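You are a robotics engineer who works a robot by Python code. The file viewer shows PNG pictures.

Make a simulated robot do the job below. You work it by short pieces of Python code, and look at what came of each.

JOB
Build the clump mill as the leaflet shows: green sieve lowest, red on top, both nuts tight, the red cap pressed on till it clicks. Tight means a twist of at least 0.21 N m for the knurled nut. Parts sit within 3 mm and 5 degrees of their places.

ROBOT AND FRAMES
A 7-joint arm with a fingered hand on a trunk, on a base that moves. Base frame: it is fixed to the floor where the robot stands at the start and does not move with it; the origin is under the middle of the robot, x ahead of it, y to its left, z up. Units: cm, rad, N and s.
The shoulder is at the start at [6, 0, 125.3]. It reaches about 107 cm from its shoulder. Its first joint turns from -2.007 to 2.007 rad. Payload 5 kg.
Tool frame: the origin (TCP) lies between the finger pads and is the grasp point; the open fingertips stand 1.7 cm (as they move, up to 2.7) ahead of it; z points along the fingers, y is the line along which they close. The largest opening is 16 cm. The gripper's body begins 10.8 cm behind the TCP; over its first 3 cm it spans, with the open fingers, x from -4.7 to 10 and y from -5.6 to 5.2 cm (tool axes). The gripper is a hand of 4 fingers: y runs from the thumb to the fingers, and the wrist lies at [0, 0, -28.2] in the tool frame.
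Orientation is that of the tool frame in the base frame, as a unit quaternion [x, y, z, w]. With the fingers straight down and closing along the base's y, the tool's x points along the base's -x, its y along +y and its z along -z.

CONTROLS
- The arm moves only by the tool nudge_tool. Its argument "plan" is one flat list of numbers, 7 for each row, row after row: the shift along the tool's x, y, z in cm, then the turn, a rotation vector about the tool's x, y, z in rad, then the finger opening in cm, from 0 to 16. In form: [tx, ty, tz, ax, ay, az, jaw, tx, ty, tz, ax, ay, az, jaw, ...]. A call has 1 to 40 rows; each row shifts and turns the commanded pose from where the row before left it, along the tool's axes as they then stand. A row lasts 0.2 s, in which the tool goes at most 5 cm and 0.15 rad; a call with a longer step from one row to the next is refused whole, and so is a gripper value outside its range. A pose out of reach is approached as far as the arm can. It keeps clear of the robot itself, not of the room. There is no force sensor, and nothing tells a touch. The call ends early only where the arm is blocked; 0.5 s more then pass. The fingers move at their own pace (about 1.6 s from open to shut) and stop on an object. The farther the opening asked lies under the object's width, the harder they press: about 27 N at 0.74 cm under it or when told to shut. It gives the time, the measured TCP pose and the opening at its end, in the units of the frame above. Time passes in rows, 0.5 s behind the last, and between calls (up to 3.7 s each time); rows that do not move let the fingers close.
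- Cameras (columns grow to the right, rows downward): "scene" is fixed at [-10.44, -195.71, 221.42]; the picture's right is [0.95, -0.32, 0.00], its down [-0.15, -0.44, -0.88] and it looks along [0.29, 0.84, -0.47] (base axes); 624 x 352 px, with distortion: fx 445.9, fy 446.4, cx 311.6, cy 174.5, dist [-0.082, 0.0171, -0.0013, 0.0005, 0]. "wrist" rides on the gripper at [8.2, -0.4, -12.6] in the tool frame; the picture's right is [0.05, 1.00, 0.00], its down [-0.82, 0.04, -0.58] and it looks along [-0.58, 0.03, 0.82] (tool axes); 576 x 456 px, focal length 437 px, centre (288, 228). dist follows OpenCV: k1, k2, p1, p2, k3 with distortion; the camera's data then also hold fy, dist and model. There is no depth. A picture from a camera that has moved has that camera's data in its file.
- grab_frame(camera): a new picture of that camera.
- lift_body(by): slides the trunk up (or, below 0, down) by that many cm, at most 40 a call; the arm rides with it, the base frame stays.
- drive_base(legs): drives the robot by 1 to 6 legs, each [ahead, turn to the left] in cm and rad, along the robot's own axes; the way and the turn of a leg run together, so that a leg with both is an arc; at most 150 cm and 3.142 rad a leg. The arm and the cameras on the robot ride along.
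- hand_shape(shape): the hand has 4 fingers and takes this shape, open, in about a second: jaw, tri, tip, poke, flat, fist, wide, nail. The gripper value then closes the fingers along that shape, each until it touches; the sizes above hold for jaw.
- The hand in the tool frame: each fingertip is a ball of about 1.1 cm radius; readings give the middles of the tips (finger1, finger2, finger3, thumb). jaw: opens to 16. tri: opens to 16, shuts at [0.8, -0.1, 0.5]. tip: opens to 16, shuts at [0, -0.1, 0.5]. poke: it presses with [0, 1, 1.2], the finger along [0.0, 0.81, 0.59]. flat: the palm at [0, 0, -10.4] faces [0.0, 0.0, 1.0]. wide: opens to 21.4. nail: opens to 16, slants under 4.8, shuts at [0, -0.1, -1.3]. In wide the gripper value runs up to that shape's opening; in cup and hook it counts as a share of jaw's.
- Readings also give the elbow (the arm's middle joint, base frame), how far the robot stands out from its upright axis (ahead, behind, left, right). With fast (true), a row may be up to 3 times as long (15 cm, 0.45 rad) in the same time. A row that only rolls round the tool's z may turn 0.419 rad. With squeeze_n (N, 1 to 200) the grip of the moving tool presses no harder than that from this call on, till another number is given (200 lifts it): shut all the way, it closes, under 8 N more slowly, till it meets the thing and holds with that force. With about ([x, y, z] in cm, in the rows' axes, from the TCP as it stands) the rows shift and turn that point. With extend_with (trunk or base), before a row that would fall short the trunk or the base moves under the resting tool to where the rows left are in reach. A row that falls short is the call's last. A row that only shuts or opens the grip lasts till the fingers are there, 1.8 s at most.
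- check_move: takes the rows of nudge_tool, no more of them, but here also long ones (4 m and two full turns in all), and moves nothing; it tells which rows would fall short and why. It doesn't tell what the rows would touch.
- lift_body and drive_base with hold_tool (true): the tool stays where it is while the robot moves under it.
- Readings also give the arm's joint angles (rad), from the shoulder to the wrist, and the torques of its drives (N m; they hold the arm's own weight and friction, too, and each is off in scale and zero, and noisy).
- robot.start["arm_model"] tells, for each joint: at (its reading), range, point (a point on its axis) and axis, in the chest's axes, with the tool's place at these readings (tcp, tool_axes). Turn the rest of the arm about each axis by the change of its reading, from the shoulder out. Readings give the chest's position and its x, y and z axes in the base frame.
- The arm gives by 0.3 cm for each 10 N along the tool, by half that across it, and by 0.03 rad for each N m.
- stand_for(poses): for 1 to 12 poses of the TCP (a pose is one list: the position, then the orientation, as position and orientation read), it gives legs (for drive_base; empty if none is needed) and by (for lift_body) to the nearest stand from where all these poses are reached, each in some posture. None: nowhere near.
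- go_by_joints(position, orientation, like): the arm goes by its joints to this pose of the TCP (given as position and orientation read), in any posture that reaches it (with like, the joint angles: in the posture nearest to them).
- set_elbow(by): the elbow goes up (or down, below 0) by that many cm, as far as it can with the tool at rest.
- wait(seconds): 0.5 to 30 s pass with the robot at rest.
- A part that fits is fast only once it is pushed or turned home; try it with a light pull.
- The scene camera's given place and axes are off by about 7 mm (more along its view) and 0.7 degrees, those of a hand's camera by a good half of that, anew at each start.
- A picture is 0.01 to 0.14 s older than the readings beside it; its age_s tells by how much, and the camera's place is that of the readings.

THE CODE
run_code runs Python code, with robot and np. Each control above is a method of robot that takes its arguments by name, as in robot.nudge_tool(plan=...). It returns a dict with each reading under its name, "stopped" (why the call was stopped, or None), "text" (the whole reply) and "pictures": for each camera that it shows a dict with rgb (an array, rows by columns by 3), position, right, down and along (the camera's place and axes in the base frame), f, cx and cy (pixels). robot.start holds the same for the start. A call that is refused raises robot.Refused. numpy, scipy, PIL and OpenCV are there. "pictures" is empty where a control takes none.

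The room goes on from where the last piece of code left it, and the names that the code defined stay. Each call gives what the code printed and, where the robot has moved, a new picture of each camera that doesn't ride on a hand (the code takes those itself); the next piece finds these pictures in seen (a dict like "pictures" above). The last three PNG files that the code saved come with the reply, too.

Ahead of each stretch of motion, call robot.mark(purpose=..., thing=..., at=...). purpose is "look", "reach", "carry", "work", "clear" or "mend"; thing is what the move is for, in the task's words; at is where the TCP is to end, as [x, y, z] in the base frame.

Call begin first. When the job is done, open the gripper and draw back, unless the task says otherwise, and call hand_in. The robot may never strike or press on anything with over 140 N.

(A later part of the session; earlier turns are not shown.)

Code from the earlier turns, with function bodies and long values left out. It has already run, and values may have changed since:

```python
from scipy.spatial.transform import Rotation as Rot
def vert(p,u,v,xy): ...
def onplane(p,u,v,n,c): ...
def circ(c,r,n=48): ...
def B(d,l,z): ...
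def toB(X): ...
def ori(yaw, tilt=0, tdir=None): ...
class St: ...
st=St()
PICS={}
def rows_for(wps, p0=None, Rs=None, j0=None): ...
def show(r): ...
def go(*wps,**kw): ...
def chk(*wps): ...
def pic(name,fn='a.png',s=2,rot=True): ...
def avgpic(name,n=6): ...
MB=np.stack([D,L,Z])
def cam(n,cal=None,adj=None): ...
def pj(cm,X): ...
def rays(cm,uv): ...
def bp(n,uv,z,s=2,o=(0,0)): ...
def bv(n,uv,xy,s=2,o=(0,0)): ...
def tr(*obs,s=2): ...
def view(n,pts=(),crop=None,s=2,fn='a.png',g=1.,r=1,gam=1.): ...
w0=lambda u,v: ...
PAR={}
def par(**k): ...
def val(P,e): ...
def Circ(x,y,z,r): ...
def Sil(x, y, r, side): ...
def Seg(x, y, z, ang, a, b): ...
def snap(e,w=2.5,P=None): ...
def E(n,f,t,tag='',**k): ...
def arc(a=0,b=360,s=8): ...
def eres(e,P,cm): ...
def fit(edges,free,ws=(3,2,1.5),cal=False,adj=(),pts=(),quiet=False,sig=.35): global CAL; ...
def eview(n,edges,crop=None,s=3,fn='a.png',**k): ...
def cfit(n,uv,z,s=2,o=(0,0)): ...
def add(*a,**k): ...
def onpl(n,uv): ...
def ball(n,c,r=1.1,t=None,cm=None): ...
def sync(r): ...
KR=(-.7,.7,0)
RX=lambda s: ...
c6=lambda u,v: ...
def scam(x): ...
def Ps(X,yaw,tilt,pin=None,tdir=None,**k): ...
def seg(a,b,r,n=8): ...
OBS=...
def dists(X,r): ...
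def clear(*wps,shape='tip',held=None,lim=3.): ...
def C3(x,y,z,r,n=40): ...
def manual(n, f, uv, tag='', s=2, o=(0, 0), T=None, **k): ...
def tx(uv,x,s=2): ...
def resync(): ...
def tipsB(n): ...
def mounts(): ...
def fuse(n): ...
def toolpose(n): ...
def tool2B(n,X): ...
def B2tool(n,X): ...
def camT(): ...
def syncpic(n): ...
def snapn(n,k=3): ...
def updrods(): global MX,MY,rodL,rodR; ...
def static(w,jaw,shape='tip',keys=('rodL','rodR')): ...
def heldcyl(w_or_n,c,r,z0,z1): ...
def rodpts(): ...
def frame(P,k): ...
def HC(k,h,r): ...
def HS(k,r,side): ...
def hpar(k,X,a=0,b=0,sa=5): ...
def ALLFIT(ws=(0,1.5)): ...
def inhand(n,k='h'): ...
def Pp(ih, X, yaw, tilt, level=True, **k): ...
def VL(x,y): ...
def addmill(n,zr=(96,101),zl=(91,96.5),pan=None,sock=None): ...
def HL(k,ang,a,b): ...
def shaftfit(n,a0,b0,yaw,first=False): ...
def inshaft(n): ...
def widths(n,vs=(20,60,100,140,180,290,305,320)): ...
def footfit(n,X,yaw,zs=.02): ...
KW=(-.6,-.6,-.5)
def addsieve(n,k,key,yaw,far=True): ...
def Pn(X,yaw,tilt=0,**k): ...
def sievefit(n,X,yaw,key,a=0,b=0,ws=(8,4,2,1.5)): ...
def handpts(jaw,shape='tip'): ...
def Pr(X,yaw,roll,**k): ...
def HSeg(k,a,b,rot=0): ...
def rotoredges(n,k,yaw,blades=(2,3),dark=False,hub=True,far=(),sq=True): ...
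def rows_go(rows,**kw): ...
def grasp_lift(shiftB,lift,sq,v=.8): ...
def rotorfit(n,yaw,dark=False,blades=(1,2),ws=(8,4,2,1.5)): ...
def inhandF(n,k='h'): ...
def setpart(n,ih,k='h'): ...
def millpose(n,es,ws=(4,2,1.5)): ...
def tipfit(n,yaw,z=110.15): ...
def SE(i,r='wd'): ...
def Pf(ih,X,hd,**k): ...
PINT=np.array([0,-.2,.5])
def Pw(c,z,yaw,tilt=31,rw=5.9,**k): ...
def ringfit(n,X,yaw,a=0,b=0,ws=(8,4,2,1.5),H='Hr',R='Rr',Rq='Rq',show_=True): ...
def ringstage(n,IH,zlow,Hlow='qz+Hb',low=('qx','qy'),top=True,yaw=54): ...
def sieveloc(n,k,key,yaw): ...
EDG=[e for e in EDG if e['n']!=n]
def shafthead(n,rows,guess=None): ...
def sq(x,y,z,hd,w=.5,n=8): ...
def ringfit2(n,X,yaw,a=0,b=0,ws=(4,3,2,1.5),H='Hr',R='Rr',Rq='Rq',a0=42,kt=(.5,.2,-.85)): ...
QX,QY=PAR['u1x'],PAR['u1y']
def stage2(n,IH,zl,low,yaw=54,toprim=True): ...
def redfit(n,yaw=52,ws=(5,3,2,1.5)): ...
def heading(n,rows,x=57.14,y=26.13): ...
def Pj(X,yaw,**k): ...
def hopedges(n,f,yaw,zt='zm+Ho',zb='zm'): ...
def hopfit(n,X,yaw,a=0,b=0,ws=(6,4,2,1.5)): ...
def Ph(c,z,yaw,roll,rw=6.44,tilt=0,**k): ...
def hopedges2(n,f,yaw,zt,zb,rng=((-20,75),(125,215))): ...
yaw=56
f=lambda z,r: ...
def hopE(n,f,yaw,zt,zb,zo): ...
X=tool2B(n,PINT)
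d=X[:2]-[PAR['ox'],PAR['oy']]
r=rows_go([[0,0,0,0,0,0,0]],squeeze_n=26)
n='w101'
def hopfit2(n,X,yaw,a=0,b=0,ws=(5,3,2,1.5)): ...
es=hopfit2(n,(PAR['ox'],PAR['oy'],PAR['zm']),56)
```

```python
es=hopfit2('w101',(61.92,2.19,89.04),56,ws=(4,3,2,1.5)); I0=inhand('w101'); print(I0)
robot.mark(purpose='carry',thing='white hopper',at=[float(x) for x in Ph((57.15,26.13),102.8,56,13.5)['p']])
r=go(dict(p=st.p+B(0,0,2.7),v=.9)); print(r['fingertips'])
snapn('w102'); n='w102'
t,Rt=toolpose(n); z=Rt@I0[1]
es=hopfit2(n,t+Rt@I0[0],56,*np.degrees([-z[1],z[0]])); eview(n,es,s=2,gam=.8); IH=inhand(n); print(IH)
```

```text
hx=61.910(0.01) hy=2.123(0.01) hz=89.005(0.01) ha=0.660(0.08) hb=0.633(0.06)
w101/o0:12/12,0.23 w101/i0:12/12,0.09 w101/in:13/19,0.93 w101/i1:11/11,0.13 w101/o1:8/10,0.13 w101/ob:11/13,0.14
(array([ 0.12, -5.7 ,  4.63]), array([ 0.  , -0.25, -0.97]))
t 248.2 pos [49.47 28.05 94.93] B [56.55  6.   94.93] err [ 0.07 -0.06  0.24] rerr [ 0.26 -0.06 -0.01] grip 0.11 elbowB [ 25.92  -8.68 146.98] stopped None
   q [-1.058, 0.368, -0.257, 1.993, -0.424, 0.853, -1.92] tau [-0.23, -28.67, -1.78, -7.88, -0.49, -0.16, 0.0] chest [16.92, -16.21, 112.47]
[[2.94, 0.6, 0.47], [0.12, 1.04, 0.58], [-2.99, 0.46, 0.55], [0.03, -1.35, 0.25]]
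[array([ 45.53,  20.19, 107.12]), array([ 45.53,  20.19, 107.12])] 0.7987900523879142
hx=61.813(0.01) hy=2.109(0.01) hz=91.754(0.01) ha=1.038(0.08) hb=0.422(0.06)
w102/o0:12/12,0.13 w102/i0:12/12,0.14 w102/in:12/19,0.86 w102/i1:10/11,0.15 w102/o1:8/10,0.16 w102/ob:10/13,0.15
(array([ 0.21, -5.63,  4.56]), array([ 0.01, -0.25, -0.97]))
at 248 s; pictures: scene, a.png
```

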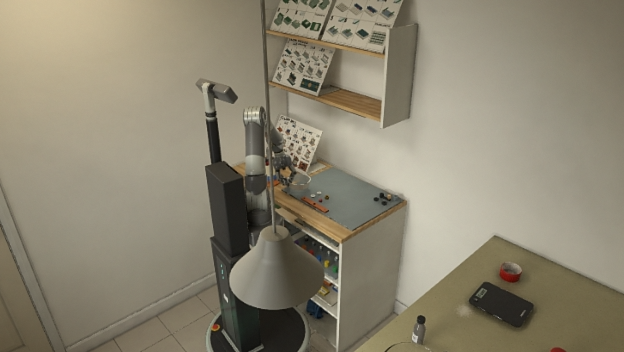

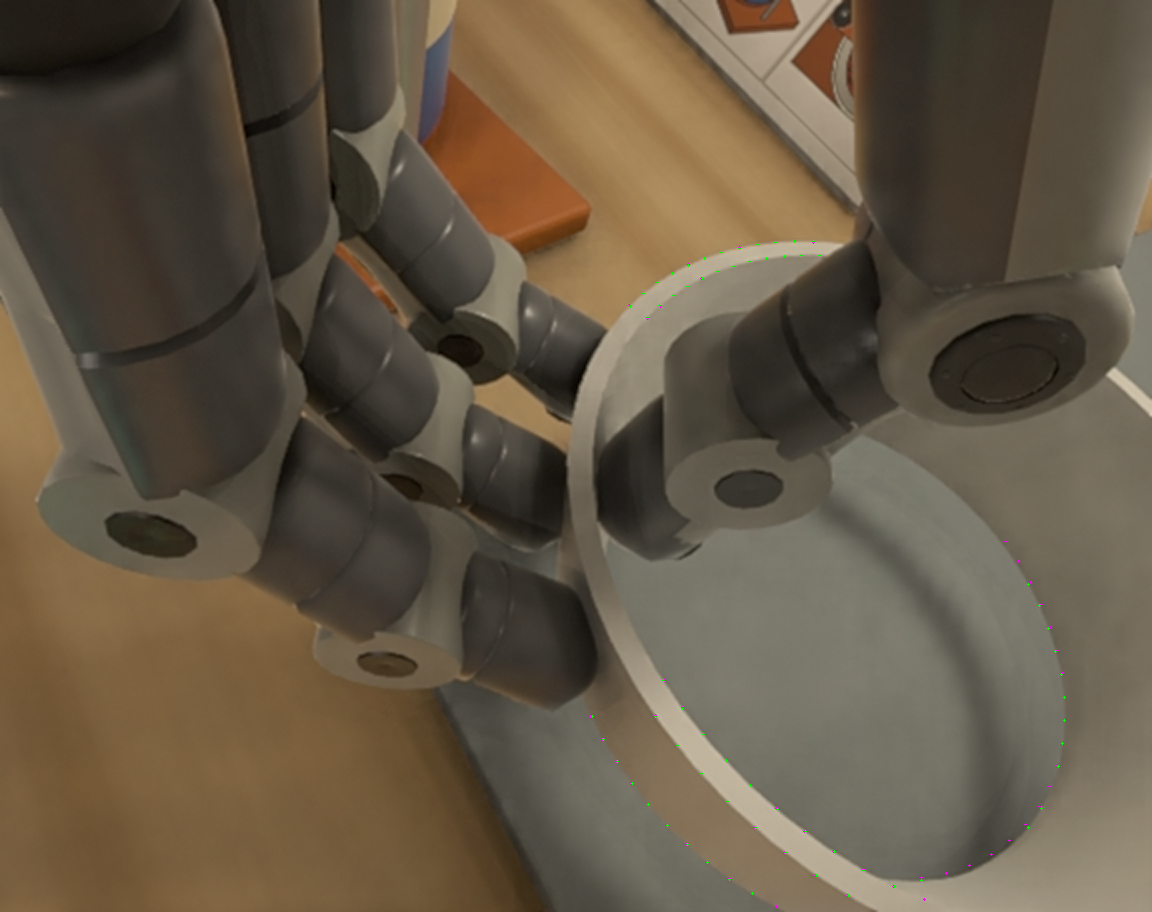

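```python
t,Rt=toolpose('w102'); zc=Rot.from_rotvec(np.radians([.5,-.1,0])).apply([0,0,1.]); IH=(IH[0]+np.array([0,0,-.03]),Rt.T@zc)
OBS.pop('hopper',None); OBS['rotor']=('v',57.15,26.13,102.5,1.25)
X=tool2B('w102',IH[0]); HP=np.r_[heldcyl('w102',X[:2],6.45,X[2],X[2]+.4)[:-1],heldcyl('w102',X[:2],7.07,X[2]+4,X[2]+4.03)[:-1]]
wps=[Pp(IH,(61.8,3,104),56,0,v=4),Pp(IH,(60.5,8.5,112.3),56,0,v=4),Pp(IH,(QX-.05,QY+.1,112.6),56,0,v=3.6,blend=.6),Pp(IH,(QX-.1,QY+.25,107),56,0,v=2.4),Pp(IH,(QX,QY+.15,101.5),56,0,v=2.2)]
clear(*wps,shape='jaw',held=HP)
rows,path=rows_for(wps)
for (p,R) in path[4:]: print(np.round(toB(p+R.apply(IH[0])),2),end=' ')
```

```text
16 rows, reach 70.9 {'rodL': (1.8, 15), 'shaft': (0.3, 15), 'pan': (2.2, 15), 'held-rodR': (1.5, 15), 'held-rodL': (1.2, 15), 'held-shaft': (2.3, 8), 'held-pan': (0.9, 15)} every row is in reach

[ 60.9    6.86 109.58] [ 60.34   9.47 111.58] [ 59.72  12.58 112.36] [ 59.06  16.   112.43] [ 58.41  19.41 112.48] [ 57.75  22.83 112.54] [ 57.2   25.72 112.23] [ 57.08  26.29 110.27] [ 57.07  26.34 107.98] [ 57.08  26.35 105.77] [ 57.11  26.32 103.63] [ 57.15  26.28 101.5 ]
at 248 s; pictures: scene
```

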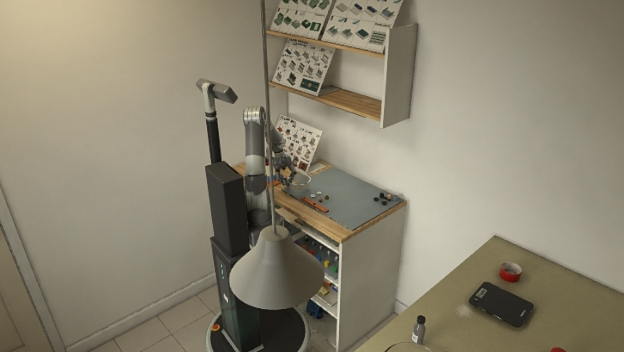

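```python
wps[-1]=Pp(IH,(QX+.05,QY+.18,102.6),56,0,v=2.2); wps[2]=Pp(IH,(QX-.05,QY+.3,112.8),56,0,v=3.6,blend=.4)
r=go(*wps); print(r['fingertips'])
snapn('w103'); n='w103'
t,Rt=toolpose(n); z=Rt@IH[1]; X=t+Rt@IH[0]; print(X)
es=hopfit2(n,X,56,*np.degrees([-z[1],z[0]]),ws=(4,2,1.5)); print(inhand(n))
view(n,[np.concatenate([e['f'](PAR,e['t'],cam(n)[0]) for e in es]),rodpts(),C3('u2x','u2y','u2z+Hr','Rr',90),C3('u2x','u2y','u2z+3.22+ts','Rs',90),C3('u2x','u2y',102.47,1.25,30)],s=2,gam=.8)
```

```text
t 251.8 pos [ 35.46  48.17 105.7 ] B [ 51.73  30.04 105.7 ] err [-0.11 -0.18  0.04] rerr [-0.02 -0.15  0.2 ] grip 0.12 elbowB [ 25.83   1.02 141.47] stopped None
   q [-1.264, 0.618, -0.14, 1.276, -0.611, 1.513, -1.904] tau [0.12, -39.76, -1.76, -9.38, -0.55, -0.26, -0.05] chest [16.89, -16.2, 112.45]
[[2.94, 0.6, 0.47], [0.12, 1.04, 0.58], [-3.03, 0.29, 0.52], [0.03, -1.35, 0.25]]
[array([ 31.51,  40.53, 118.01]), array([ 31.51,  40.53, 118.01])] 12.087149478151398
[ 57.04  26.18 102.64]
hx=56.998(0.01) hy=26.146(0.01) hz=102.633(0.01) ha=0.525(0.08) hb=0.691(0.06)
w103/o0:12/12,0.26 w103/i0:6/12,0.26 w103/in:19/19,0.66 w103/i1:11/11,0.26 w103/o1:8/10,0.14 w103/ob:10/13,0.12
(array([ 0.26, -5.62,  4.53]), array([ 0.  , -0.25, -0.97]))
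at 252 s; pictures: scene, a.png
```

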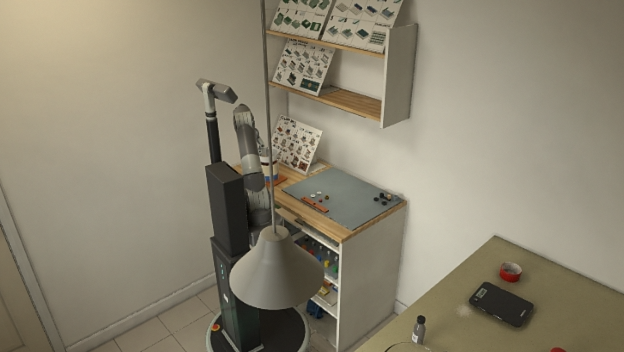

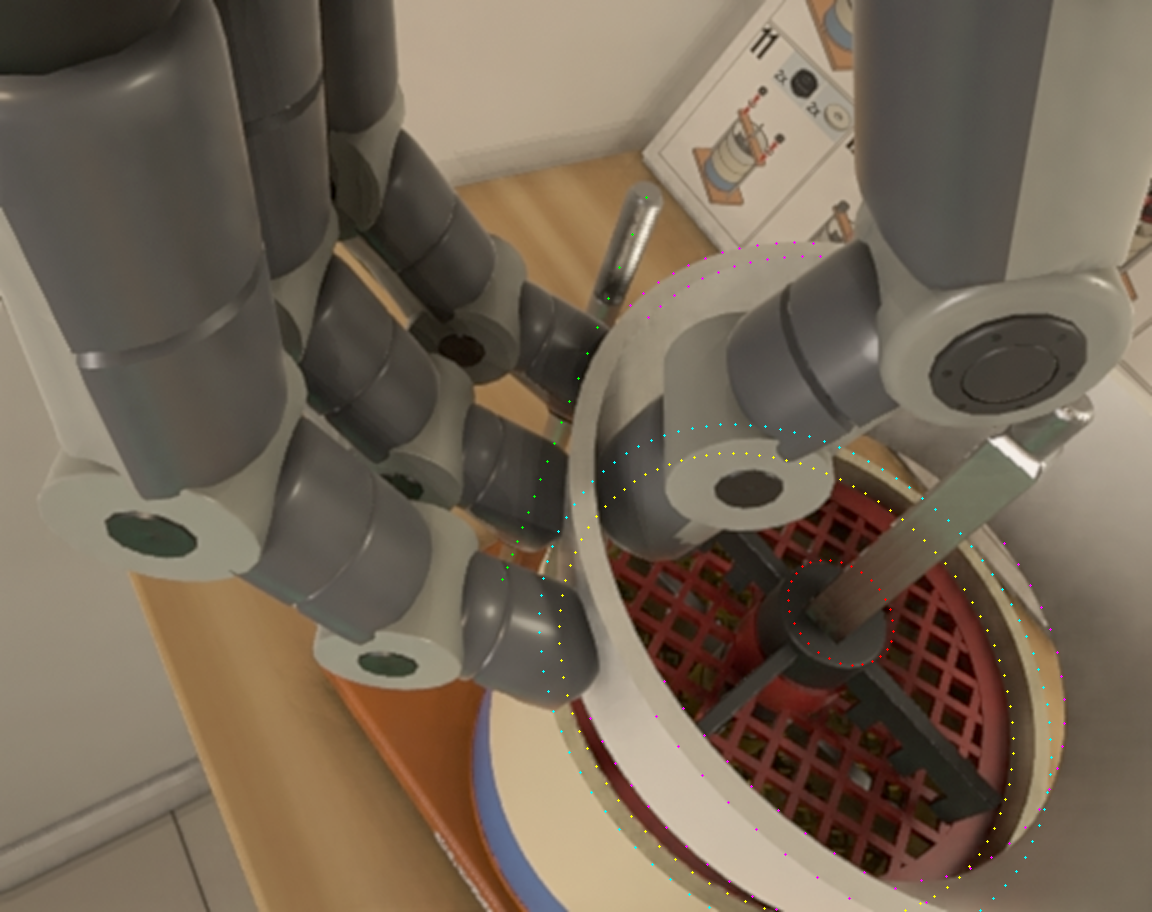

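```python
def hopstage(n,rim=True):
    n0=len(EDG)
    for sd in(1,-1): add(n,Sil(*RX(-1),'rrod',sd),np.arange(104.5,106.9,.2),'rodL')
    if rim:
        add(n,Circ('u2x','u2y','u2z+Hr','Rr'),arc(56+128,56+165,4),'lo')
        add(n,Circ('u2x','u2y','u2z+Hr','Rr'),arc(56+245,56+290,4),'ro')
        add(n,Circ('u2x','u2y','u2z+Hr','Rq'),arc(56+240,56+320,4),'ri')
    add(n,Circ('u1x','u1y','u1z+hf','Rr'),arc(56+105,56+160,4),'seam',key=(-.7,-.3,.5))
    millpose(n,EDG[n0:],(4,2,1.5))
    t,Rt=toolpose(n); z=Rt@IH[1]; X=t+Rt@IH[0]; print('kin',X)
    es=hopfit2(n,X,56,*np.degrees([-z[1],z[0]]),ws=(3,2,1.5)); return es+EDG[n0:]
es=hopstage('w103'); eview('w103',es,crop=(220,80,576,456),s=3,gam=.8)
```

```text
w103 adj [-0.03  0.04  0.02] [ 0.02  0.07 -0.11] rodL:13,0.16 rodL:8,0.60 lo:7,0.16 ro:12,0.30 ri:18,0.12 seam:10,0.10
kin [ 57.04  26.17 102.61]
hx=57.000(0.01) hy=26.132(0.01) hz=102.605(0.01) ha=0.453(0.08) hb=0.586(0.06)
w103/o0:12/12,0.25 w103/i0:5/12,0.24 w103/in:19/19,0.67 w103/i1:11/11,0.24 w103/o1:8/10,0.14 w103/ob:10/13,0.14
at 252 s; pictures: a.png
```

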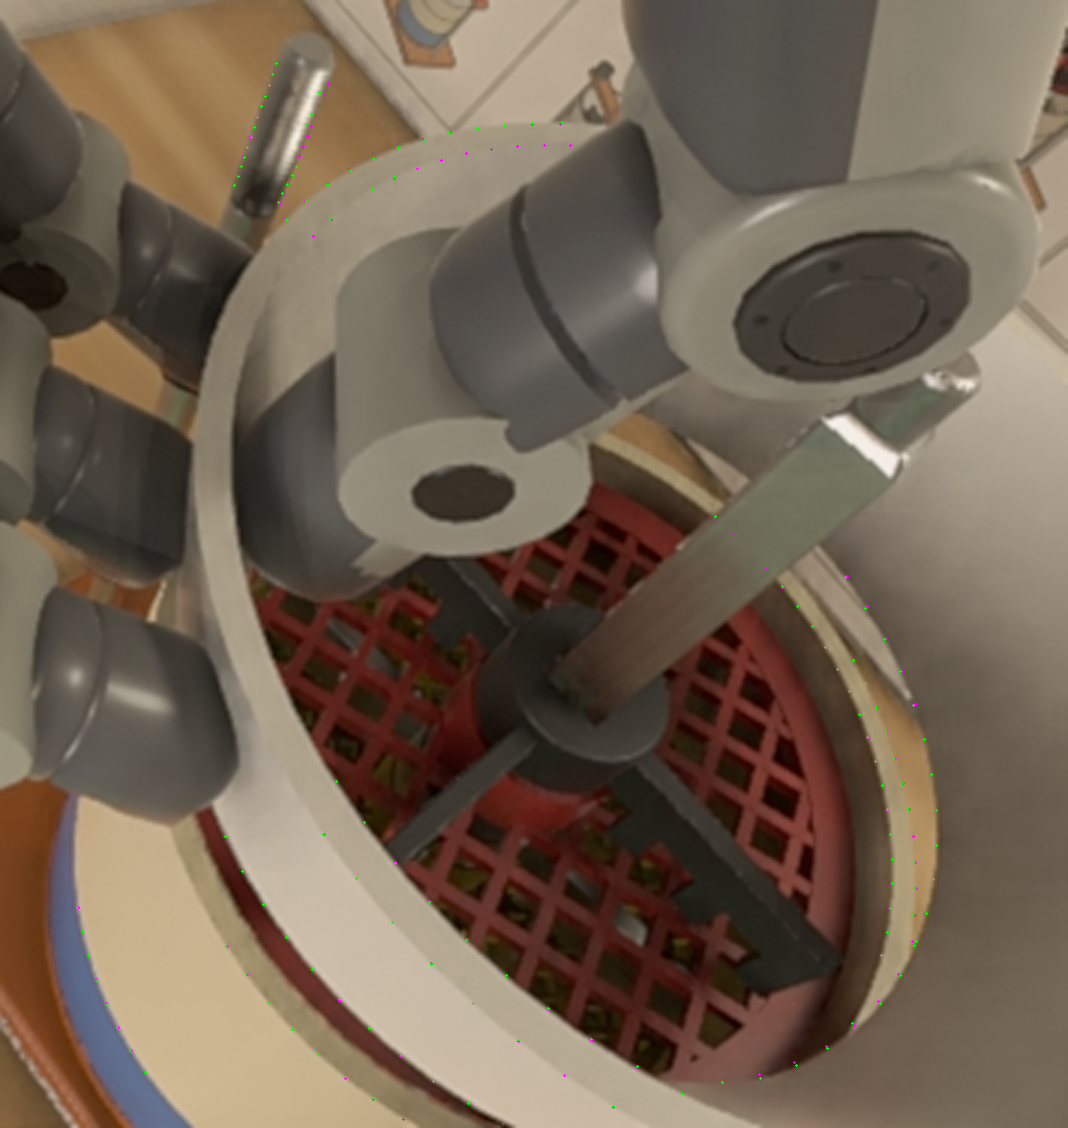

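```python
r=go(dict(p=st.p+B(.14,.01,-.3),n=1),dict(p=st.p+B(.14,.01,-1.8),v=.5))
snapn('w104')
es=hopstage('w104',rim=False); n='w104'
view(n,[np.concatenate([e['f'](PAR,e['t'],cam(n)[0]) for e in es]),C3('u2x','u2y','u2z+Hr','Rr',120),C3('u2x','u2y','u2z+3.22+ts','Rs',120)],crop=(220,80,576,456),s=3,gam=.8)
```

```text
t 253.0 pos [ 35.5   48.15 104.05] B [ 51.76  30.   104.05] err [-0.19 -0.26  0.19] rerr [ 0.14 -0.16  0.22] grip 0.12 elbowB [ 26.15   1.15 141.24] stopped None
   q [-1.258, 0.632, -0.133, 1.295, -0.599, 1.47, -1.88] tau [0.4, -40.57, -1.92, -9.22, -0.52, -0.1, -0.07] chest [16.91, -16.13, 112.31]
[array([ 31.64,  40.67, 116.31]), array([ 31.64,  40.67, 116.31])] 4.193981227664068
w104 adj [-0.   -0.04 -0.  ] [ 0.07  0.03 -0.08] rodL:13,0.12 rodL:10,1.63 seam:10,0.06
kin [ 57.19  26.25 101.01]
hx=57.160(0.01) hy=26.182(0.01) hz=101.046(0.01) ha=0.350(0.09) hb=0.213(0.07)
w104/o0:12/12,0.20 w104/i0:5/12,0.10 w104/in:11/19,0.40 w104/i1:11/11,0.07 w104/o1:8/10,0.16 w104/ob:10/13,0.10
at 253 s; pictures: scene, a.png
```

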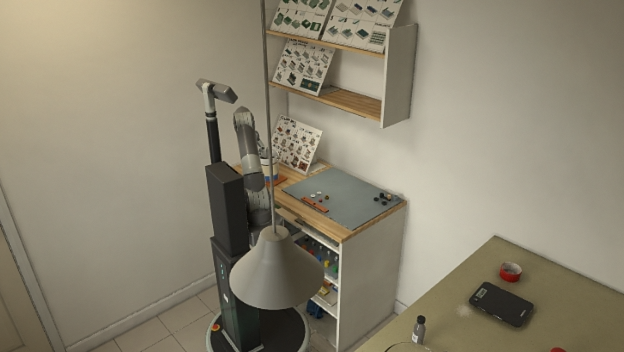

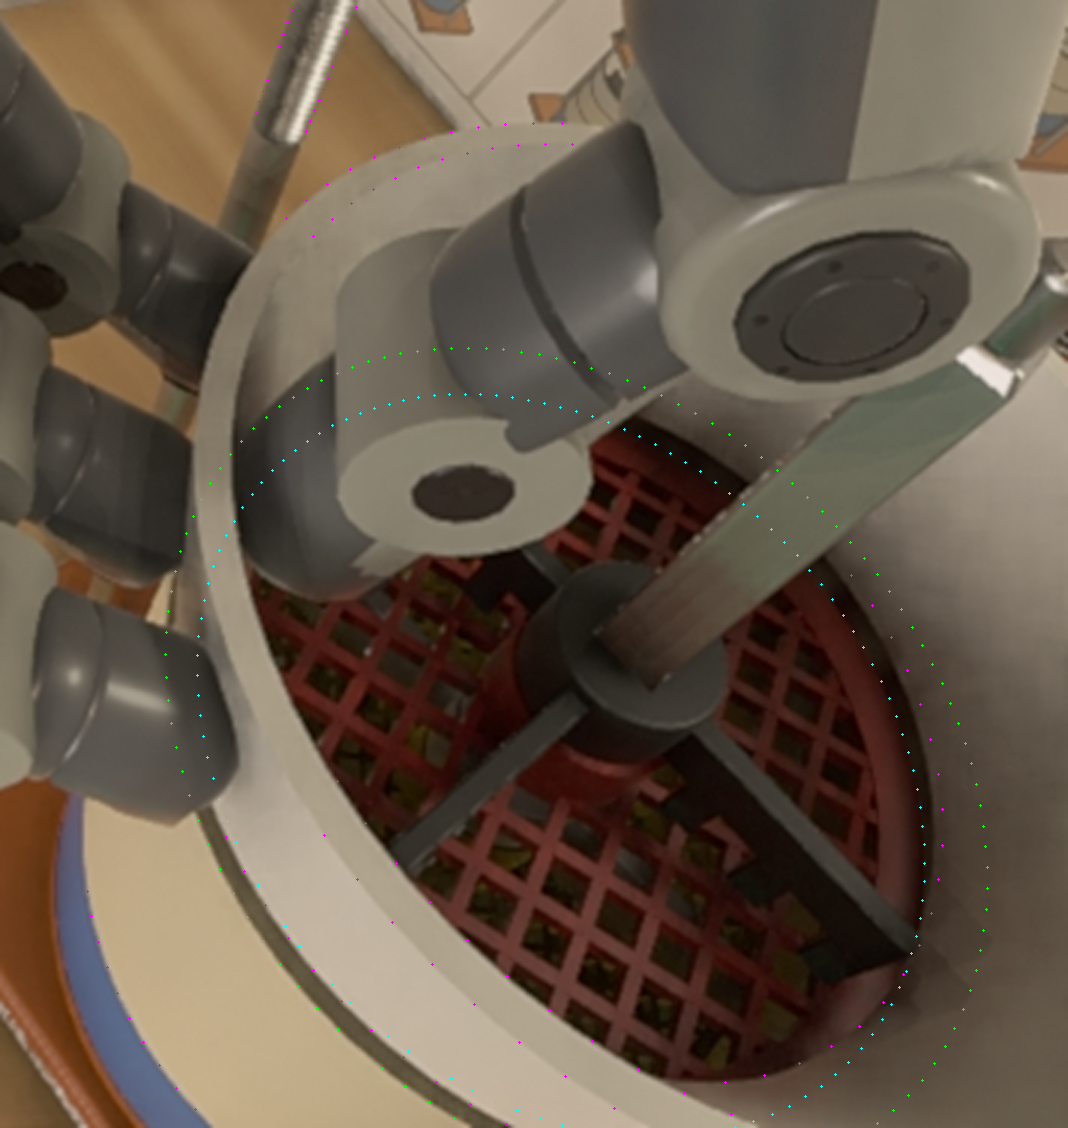

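```python
r=go(dict(p=st.p+B(0,-.03,-.92),v=.25))
snapn('w105')
es=hopstage('w105',rim=False); n='w105'
view(n,[np.concatenate([e['f'](PAR,e['t'],cam(n)[0]) for e in es]),C3('u2x','u2y','u2z+Hr','Rr',120)],crop=(220,80,576,456),s=3,gam=.8)
```

```text
t 254.3 pos [ 35.62  48.19 103.18] B [ 51.88  29.99 103.18] err [-0.08 -0.2   0.24] rerr [ 0.21 -0.25  0.23] grip 0.09 elbowB [ 26.6    1.06 141.1 ] stopped None
   q [-1.257, 0.635, -0.129, 1.311, -0.592, 1.443, -1.866] tau [-0.09, -38.93, -1.75, -8.12, -0.4, -0.12, -0.05] chest [16.9, -16.17, 112.32]
[array([ 31.69,  40.57, 115.46]), array([ 31.69,  40.57, 115.46])] 2.320394990659519
w105 adj [0.03 0.02 0.01] [ 0.01 -0.07  0.14] rodL:0,0.00 rodL:13,0.19 seam:10,0.14
kin [ 57.22  26.14 100.08]
hx=57.234(0.01) hy=26.131(0.01) hz=100.045(0.01) ha=0.698(0.08) hb=0.666(0.06)
w105/o0:12/12,0.11 w105/i0:4/12,0.30 w105/in:13/19,0.91 w105/i1:11/11,0.12 w105/o1:8/10,0.14 w105/ob:10/13,0.07
at 254 s; pictures: scene, a.png
```

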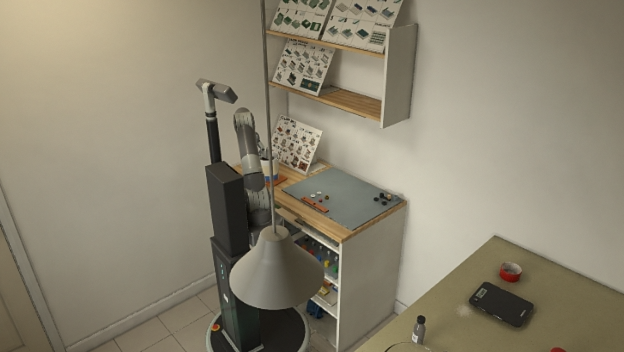

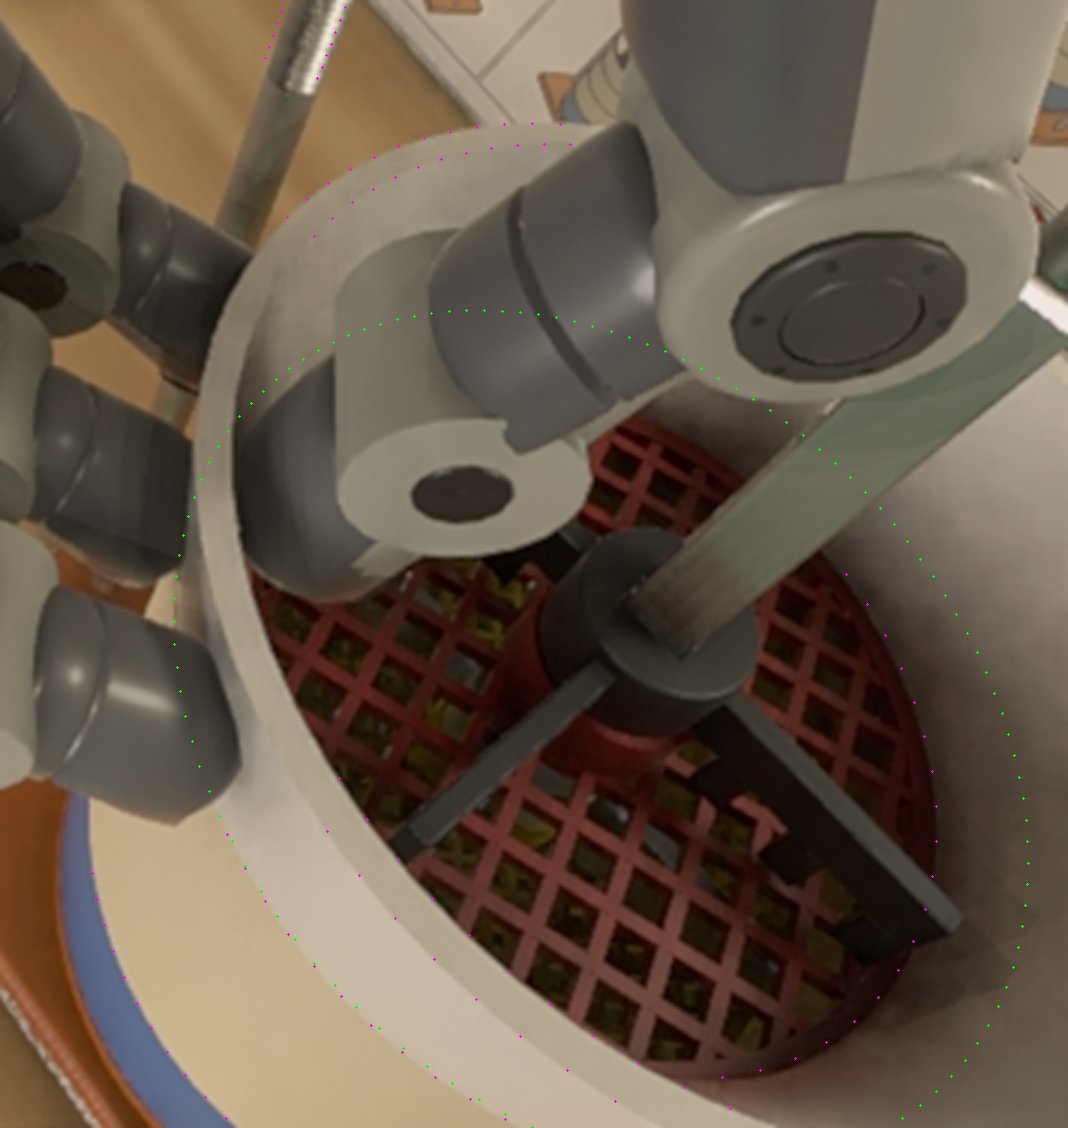

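```python
pts=np.array([[61.5,-17.5,89.5],[66.5,-17.5,89.5],[62,-11.5,89.2],[66.5,-11.5,89.2],[56.4,-17.5,89.8]])
for n in PICS:
    try:
        u=pj(cam(n),pts); d=(pts-cam(n)[0])@cam(n)[1][:,2]
        ok=(u[:,0]>0)&(u[:,0]<576)&(u[:,1]>0)&(u[:,1]<456)&(d>0)
        if ok.any(): print(n,ok.astype(int),np.round(u[ok]).tolist(),round(d[0]))
    except Exception as e: print(n,e)
view('w1',crop=(190,270,330,400),s=8,fn='a.png')
view('w0',s=2,fn='b.png')
```

```text
w0 [1 1 0 0 1] [[19.0, 251.0], [18.0, 217.0], [19.0, 288.0]] 49
w1 [1 1 1 1 1] [[299.0, 360.0], [300.0, 309.0], [235.0, 353.0], [240.0, 308.0], [297.0, 418.0]] 40
s1 [1 1 1 1 1] [[283.0, 202.0], [276.0, 205.0], [289.0, 206.0], [283.0, 208.0], [289.0, 199.0]] 254
s2 [1 1 1 1 1] [[283.0, 202.0], [276.0, 205.0], [289.0, 206.0], [283.0, 208.0], [289.0, 199.0]] 254
at 254 s; pictures: a.png, b.png
```

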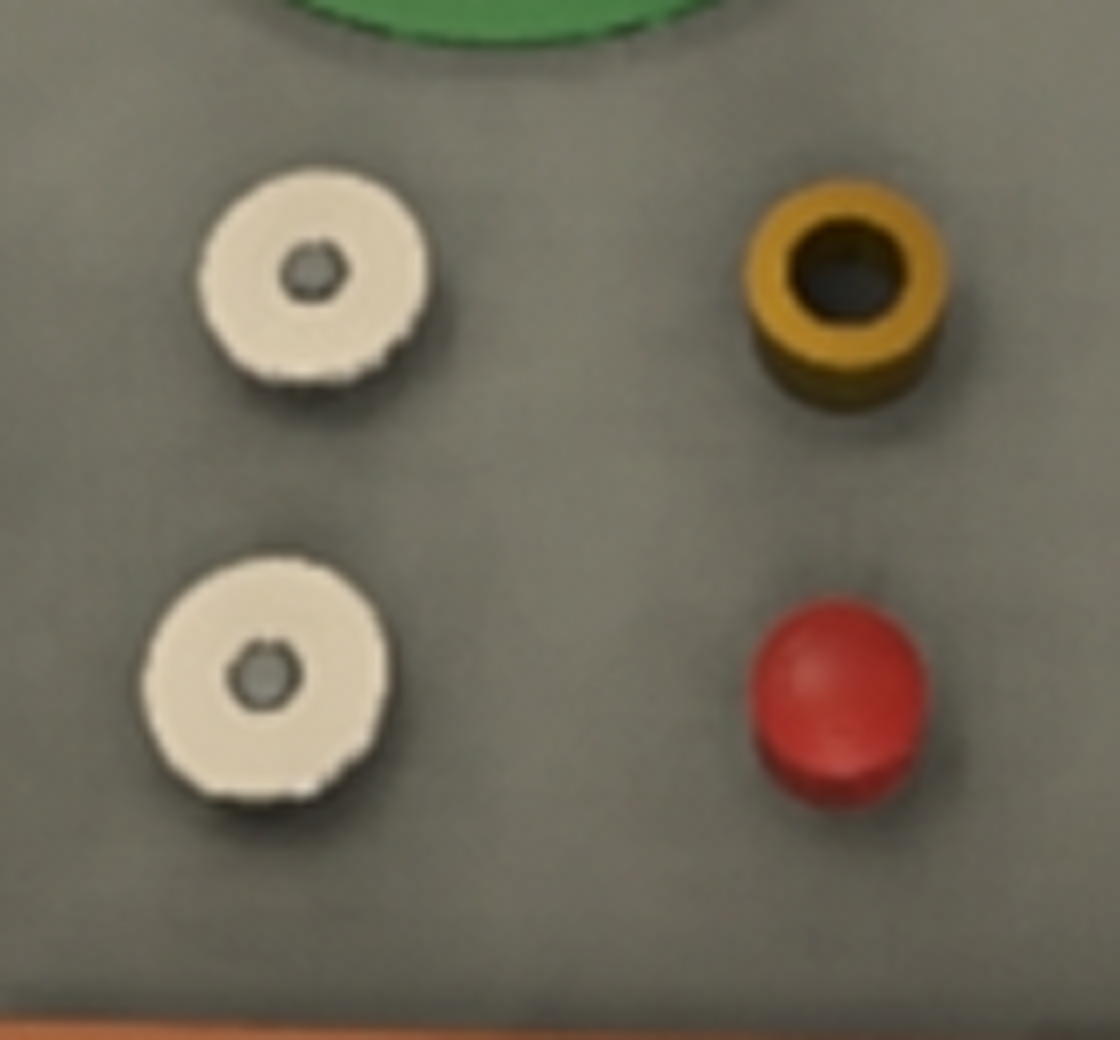

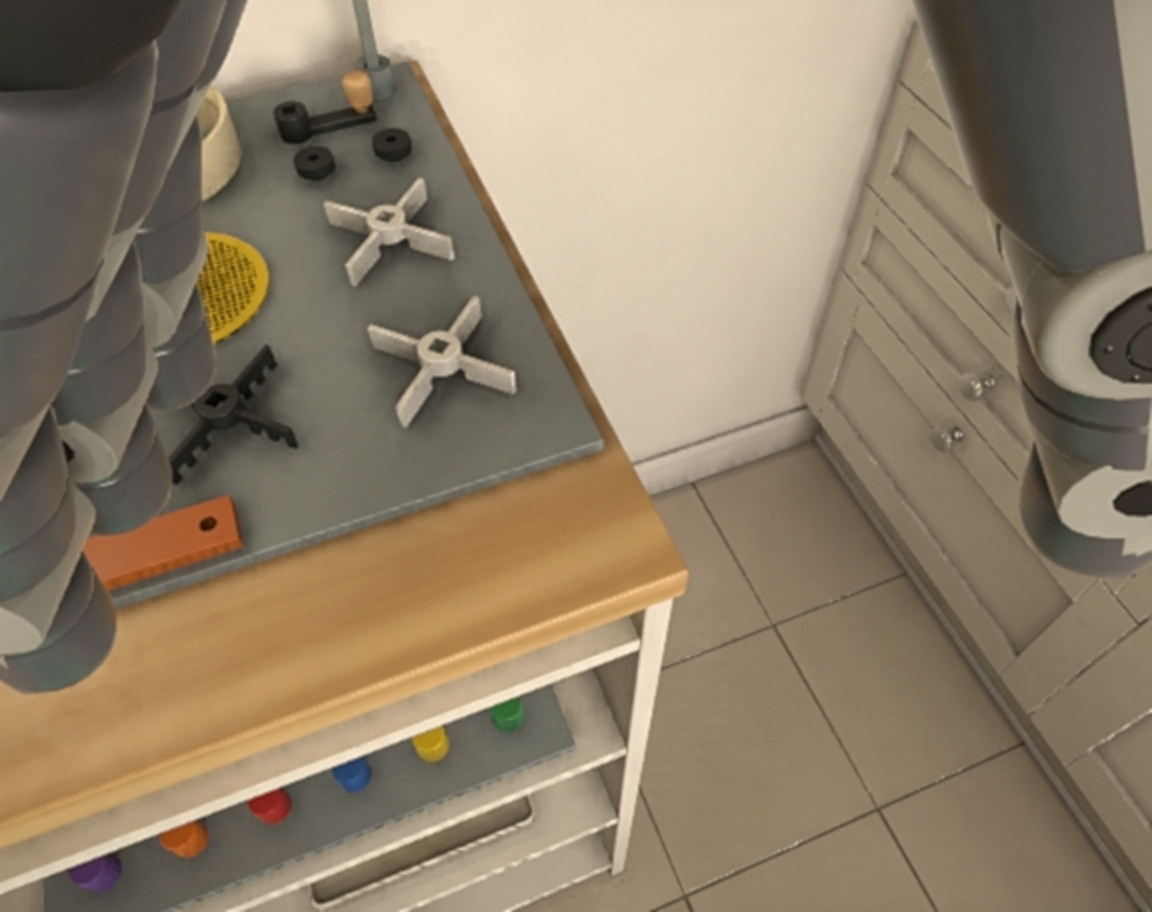

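```python
n='w1'; o=(190,270)
def pp(uv,z): return bp(n,uv,z,8,o)
# rough centres
print('cap bottom near',pp([(840,809)],89.04),'top far',pp([(838,597)],90.3),'width',pp([(752,690),(928,690)],90.3))
print('spacer',pp([(845,411)],89.04),pp([(846,271),(746,271),(946,271),(846,367),(846,179)],90.3))
print('washers',pp([(313,271),(265,676),(142,680),(390,668)],89.34))
par(kx=(61.5,1),ky=(-17.2,1),Rcap=(.98,.1),Hcap=(1.3,.4),spx=(66.4,1),spy=(-17.3,1),Rsp=(1.17,.1),Hsp=(1.3,.4),rsp=(.72,.1),v1x=(61.7,1),v1y=(-10.9,1),v2x=(66.6,1),v2y=(-11,1),Rwa=(1.4,.1),Hwa=(.3,.05),rwa=(.42,.05))
X=pp([(840,690)],90.34)[0]; par(kx=(X[0],1),ky=(X[1],1)); X=pp([(846,271)],90.34)[0]; par(spx=(X[0],1),spy=(X[1],1))
X=pp([(265,676),(313,271)],89.34); par(v1x=(X[0,0],1),v1y=(X[0,1],1),v2x=(X[1,0],1),v2y=(X[1,1],1))
es=[E(n,Circ('kx','ky','zm+Hcap','Rcap'),arc(-90,90,12),'ct',key=KR),E(n,Circ('kx','ky','zm','Rcap'),arc(130,230,12),'cb',key=KR),
E(n,Circ('spx','spy','zm+Hsp','Rsp'),arc(0,348,12),'st',key=(-.8,-.5,0.2)),E(n,Circ('spx','spy','zm+Hsp','rsp'),arc(0,340,20),'sh'),E(n,Circ('spx','spy','zm','Rsp'),arc(140,220,10),'sb',key=(0,.3,.9))]
for k in('v1','v2'): es+=[E(n,Circ(k+'x',k+'y','zm+Hwa','Rwa'),arc(-120,120,12),k,key=KW),E(n,Circ(k+'x',k+'y','zm+Hwa','rwa'),arc(0,330,30),k+'h')]
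fit(es,'kx ky Rcap Hcap spx spy Rsp Hsp rsp v1x v1y v2x v2y Rwa rwa',ws=(2.5,1.5,1.2))
eview(n,es,crop=(190,270,330,400),s=8)
print({k:round(PAR[k],2) for k in 'ax ay aa al aw ta rah rac'.split()}, pp([(0,1021)],89.88), bp('w1',[(600,897),(100,886)],89.04))
```

```text
cap bottom near [ 60.62 -17.13  89.04] top far [ 62.63 -17.03  90.3 ] width [[ 61.51 -16.1   90.3 ]
 [ 61.6  -18.08  90.3 ]]
spacer [ 65.44 -17.03  89.04] [[ 66.7  -16.99  90.3 ]
 [ 66.64 -15.78  90.3 ]
 [ 66.75 -18.19  90.3 ]
 [ 65.45 -17.03  90.3 ]
 [ 67.93 -16.94  90.3 ]]
washers [[ 66.88 -10.38  89.34]
 [ 61.77 -10.44  89.34]
 [ 61.66  -9.03  89.34]
 [ 61.92 -11.88  89.34]]
Traceback (most recent call last):
  File "code183", line 9, in <module>
    X=pp([(840,690)],90.34)[0]; par(kx=(X[0],1),ky=(X[1],1)); X=pp([(846,271)],90.34)[0]; par(spx=(X[0],1),spy=(X[1],1))
                                        ~^^^
IndexError: invalid index to scalar variable.
at 254 s; pictures: none, as the robot has not moved
```

```python
par(kx=(61.6,1),ky=(-17.09,1),spx=(66.68,1),spy=(-16.99,1),Rsp=(1.2,.1),v1x=(61.78,1),v1y=(-10.45,1),v2x=(66.88,1),v2y=(-10.39,1))
es=[E(n,Circ('kx','ky','zm+Hcap','Rcap'),arc(-90,90,12),'ct',key=KR),E(n,Circ('kx','ky','zm','Rcap'),arc(130,230,12),'cb',key=KR),
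E(n,Circ('spx','spy','zm+Hsp','Rsp'),arc(0,348,12),'st',key=(-.8,-.5,0.2)),E(n,Circ('spx','spy','zm+Hsp','rsp'),arc(0,340,20),'sh'),E(n,Circ('spx','spy','zm','Rsp'),arc(140,220,10),'sb',key=(0,.3,.9))]
for k in('v1','v2'): es+=[E(n,Circ(k+'x',k+'y','zm+Hwa','Rwa'),arc(-120,120,12),k,key=KW),E(n,Circ(k+'x',k+'y','zm+Hwa','rwa'),arc(0,330,30),k+'h')]
fit(es,'kx ky Rcap Hcap spx spy Rsp Hsp rsp v1x v1y v2x v2y Rwa rwa',ws=(2.5,1.5,1.2))
eview(n,es,crop=(190,270,330,400),s=8)
print({k:round(PAR[k],2) for k in 'ax ay aa al aw ta rah rac'.split()}, bp('w1',[(600,897),(100,886)],89.04))
```

```text
kx=61.608(0.02) ky=-17.063(0.01) Rcap=0.963(0.02) Hcap=1.269(0.12) spx=66.623(0.02) spy=-16.992(0.01) Rsp=1.207(0.01) Hsp=1.372(0.04) rsp=0.706(0.01) v1x=61.774(0.01) v1y=-10.445(0.01) v2x=66.856(0.01) v2y=-10.384(0.01) Rwa=1.405(0.01) rwa=0.426(0.01)
w1/ct:16/16,0.11 w1/cb:9/9,0.12 w1/st:30/30,0.12 w1/sh:18/18,0.10 w1/sb:9/9,0.08 w1/v1:21/21,0.06 w1/v1h:12/12,0.07 w1/v2:21/21,0.09 w1/v2h:12/12,0.08
{'ax': 56.34, 'ay': -17.62, 'aa': -89.31, 'al': 10.1, 'aw': 1.5, 'ta': 0.84, 'rah': 0.44, 'rac': 0.76} [[ 54.26 -17.78  89.04]
 [ 53.78   3.04  89.04]]
at 254 s; pictures: a.png
```

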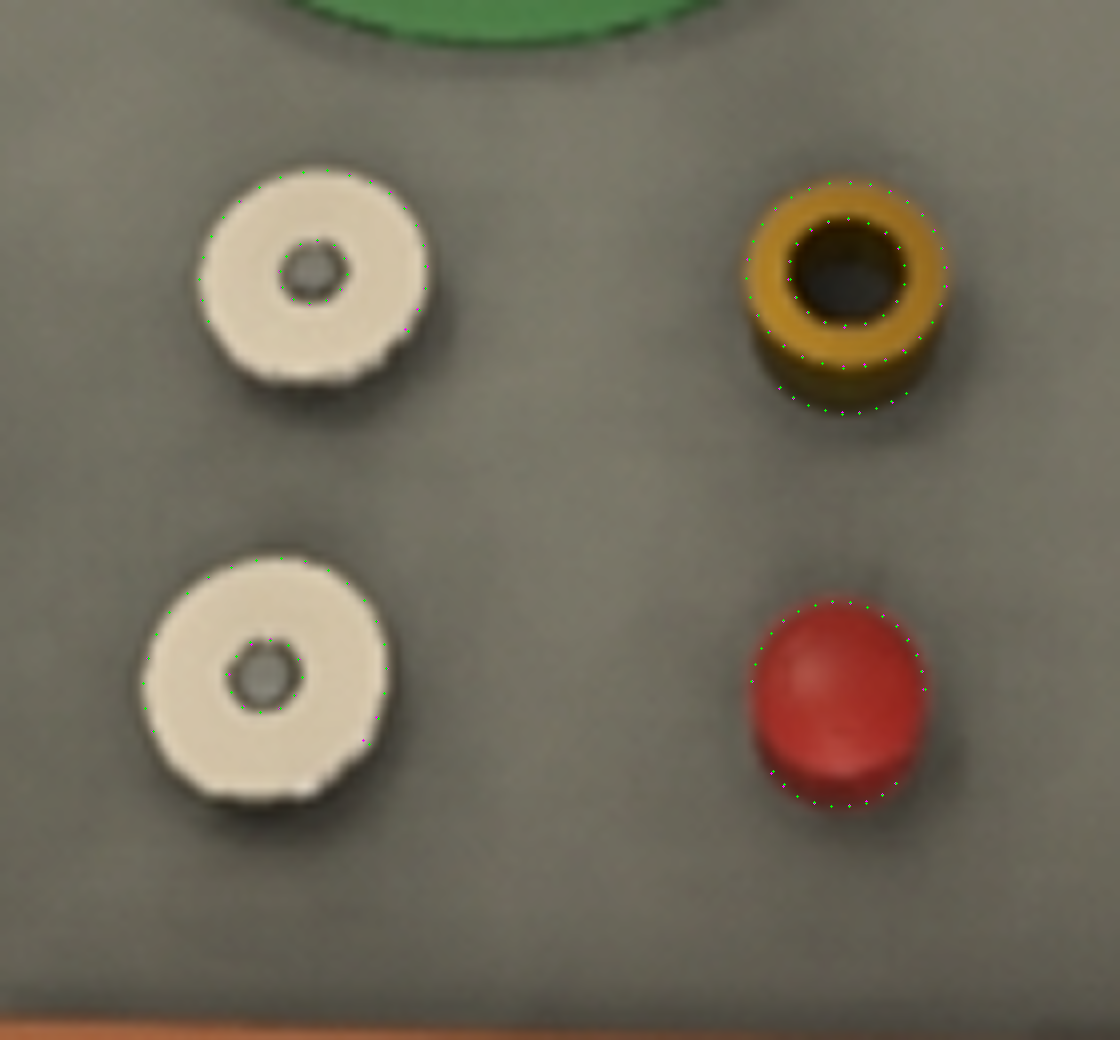

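```python
par(u3x=57.17,u3y=26.14,u3z=100.15)
OBS['pan']=('v',57.17,26.14,104.2,7.07)
OBS['cap']=('v',61.6,-17.06,90.5,.97); OBS['spacer']=('v',66.62,-17.0,90.42,1.21); OBS['wa1']=('v',61.77,-10.45,89.4,1.41); OBS['wa2']=('v',66.86,-10.38,89.4,1.41)
c=toB(st.p); up=MB@st.R.apply([0,0,-1.])
p1=c+up*3.4
w1=[dict(jaw=2.4,n=1),dict(n=1),dict(p=B(*p1),v=1.7),dict(p=B(p1[0],p1[1],113),v=3.4)]
BP=(56.36,-19.92)
w2=[Pn((53,6,112.5),68,v=4.3),Pn((BP[0]-.2,BP[1],99),90,v=4.3),Pn((*BP,92.4),90.7,v=2.5),Pn((*BP,89.2),90.7,v=2.5)]
clear(*w1,shape='jaw')
rows,path=rows_for(w1+w2); print(len(rows)); print(robot.check_move(plan=[float(x) for x in rows.ravel()])['text'])
print([ (j.get('range'),j.get('at')) for j in robot.start['arm_model']['joints']] if isinstance(robot.start['arm_model'],dict) and 'joints' in robot.start['arm_model'] else robot.start['arm_model'])
print(static(w2[-1],4.0,'nail',keys=('cap','spacer','wa1','wa2')),static(w2[-1],2.6,'nailheld',keys=('cap','spacer','wa1','wa2')))
```

```text
6 rows, reach 70.6 {'rodL': (2.3, 0), 'shaft': (-0.1, 0), 'pan': (-2.3, 0), 'rotor': (1.6, 0)} every row is in reach

23
every row is in reach
fingertips at the last pose, as now bent (base frame): [[60.3, 1.1, 88.9], [58.6, 3.6, 88.7], [58.0, 6.6, 88.8], [60.7, 4.6, 89.0]]
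{'at': [0.0281, 0.22375, -0.52796, 1.9162, -0.20455, 1.21615, -2.51781], 'range': [[-1.95477, 1.95477], [-0.31416, 2.70526], [-2.56563, 2.56563], [0.03491, 2.56563], [-2.86234, 2.86234], [-2.86234, 2.86234], [-3.00197, 3.00197]], 'point': [[6.0, 0.0, -9.99], [5.99, 0.0, 0.01], [8.57, -0.07, 11.32], [17.85, -2.33, 36.97], [28.64, -9.27, 33.92], [47.45, -22.48, 20.28], [47.45, -22.48, 13.28]], 'axis': [[0.0, 0.0, -1.0], [0.0282, 0.9996, 0.0], [0.2218, -0.0063, 0.9751], [0.5153, 0.8497, -0.1118], [0.7039, -0.494, -0.5105], [0.7029, 0.5058, -0.5001], [0.0001, 0.0, -1.0]], 'slides': [False, False, False, False, False, False, False], 'tcp': [47.46, -22.48, -7.9], 'tool_axes': [[-1.0, 0.0, -0.0001], [0.0, 1.0, 0.0], [0.0001, 0.0, -1.0]]}
{'cap': 0.49, 'spacer': 2.93, 'wa1': 6.75, 'wa2': 8.09} {'cap': 0.63, 'spacer': 3.46, 'wa1': 6.84, 'wa2': 8.41}
at 254 s; pictures: scene
```

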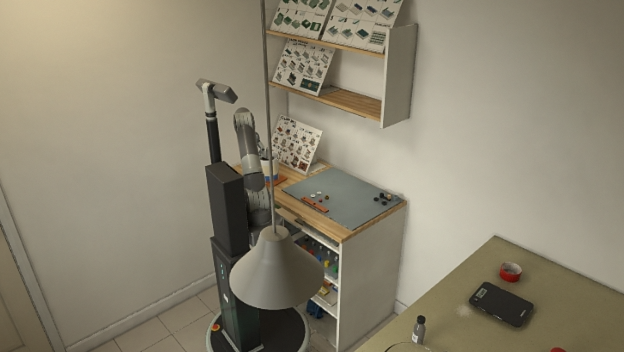

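```python
for x in(1.1,1.35):
    K=tx([(1003,372),(1128,320),(1010,425),(885,350)],x); print(x,np.round(K,2).tolist(),np.linalg.norm(K[1:]-K[0],axis=1))
    Kc=K[0]*[0,1,1]; W=tool2B('w105',Kc); print(W,np.hypot(W[0]-57.15,W[1]-26.15))
K=tx([(1097,358)],1.2); print('jaw 3.2',K)
K=tx([(1070,365)],1.2); print('jaw 2.2',K)
```

```text
1.1 [[1.1, -5.55, -4.35], [1.1, -6.65, -5.35], [1.1, -6.07, -3.23], [1.1, -3.93, -4.71]] [1.49 1.23 1.66]
[ 55.51  27.54 108.68] 2.1488467297484517
1.35 [[1.35, -5.38, -4.63], [1.35, -6.45, -5.6], [1.35, -5.89, -3.55], [1.35, -3.81, -4.98]] [1.44 1.19 1.61]
[ 55.32  27.66 108.91] 2.377368322837281
jaw 3.2 [[ 1.2  -6.52 -4.77]]
jaw 2.2 [[ 1.2  -6.26 -4.63]]
at 254 s; pictures: none, as the robot has not moved
```

```python
out=B(np.cos(np.radians(146)),np.sin(np.radians(146)),0); y=np.radians(23.5+56)
P0=st.p+st.R.apply(PINT); R2=Rot.from_rotvec(-np.radians(7)*np.array([np.cos(y),np.sin(y),0]))*st.R
def at(P,R,**k): return dict(p=P-R.apply(PINT),R=R,**k)
P1=P0+out*.15; P2=P1+out*.1+[0,0,.5]; P3=P2+out*.8+[0,0,3.0]; P4=P3+out*.3; P4[2]=113
w1=[at(P1,st.R,jaw=.9,n=1),dict(n=1),at(P2,R2,jaw=1.6,n=1.6),at(P3,R2,v=1.6),at(P4,R2,v=3.4,jaw=2.5)]
robot.mark(purpose='clear',thing='white hopper',at=[float(x) for x in w1[-1]['p']])
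r=go(*w1)
snapn('w106'); n='w106'
view(n,[C3('u3x','u3y','u3z+Ho','Ro2',120),C3('u3x','u3y','u3z','Roi',90),rodpts(),C3(57.15,26.14,110.1,.36,16)],s=2,gam=.8)
```

```text
t 256.4 pos [ 34.25  48.4  113.63] B [ 50.71  30.73 113.63] err [-0.07 -0.24  0.23] rerr [ 0.1  -0.06  0.31] grip 2.55 elbowB [ 23.98   1.75 141.97] stopped None
   q [-1.372, 0.609, -0.216, 1.122, -0.784, 1.761, -1.988] tau [0.05, -39.59, -2.68, -9.84, -0.78, -0.19, -0.02] chest [16.92, -16.18, 112.39]
[array([ 28.73,  40.99, 125.43]), array([ 28.73,  40.99, 125.43])] 5.3677827018356075
at 256 s; pictures: scene, a.png
```

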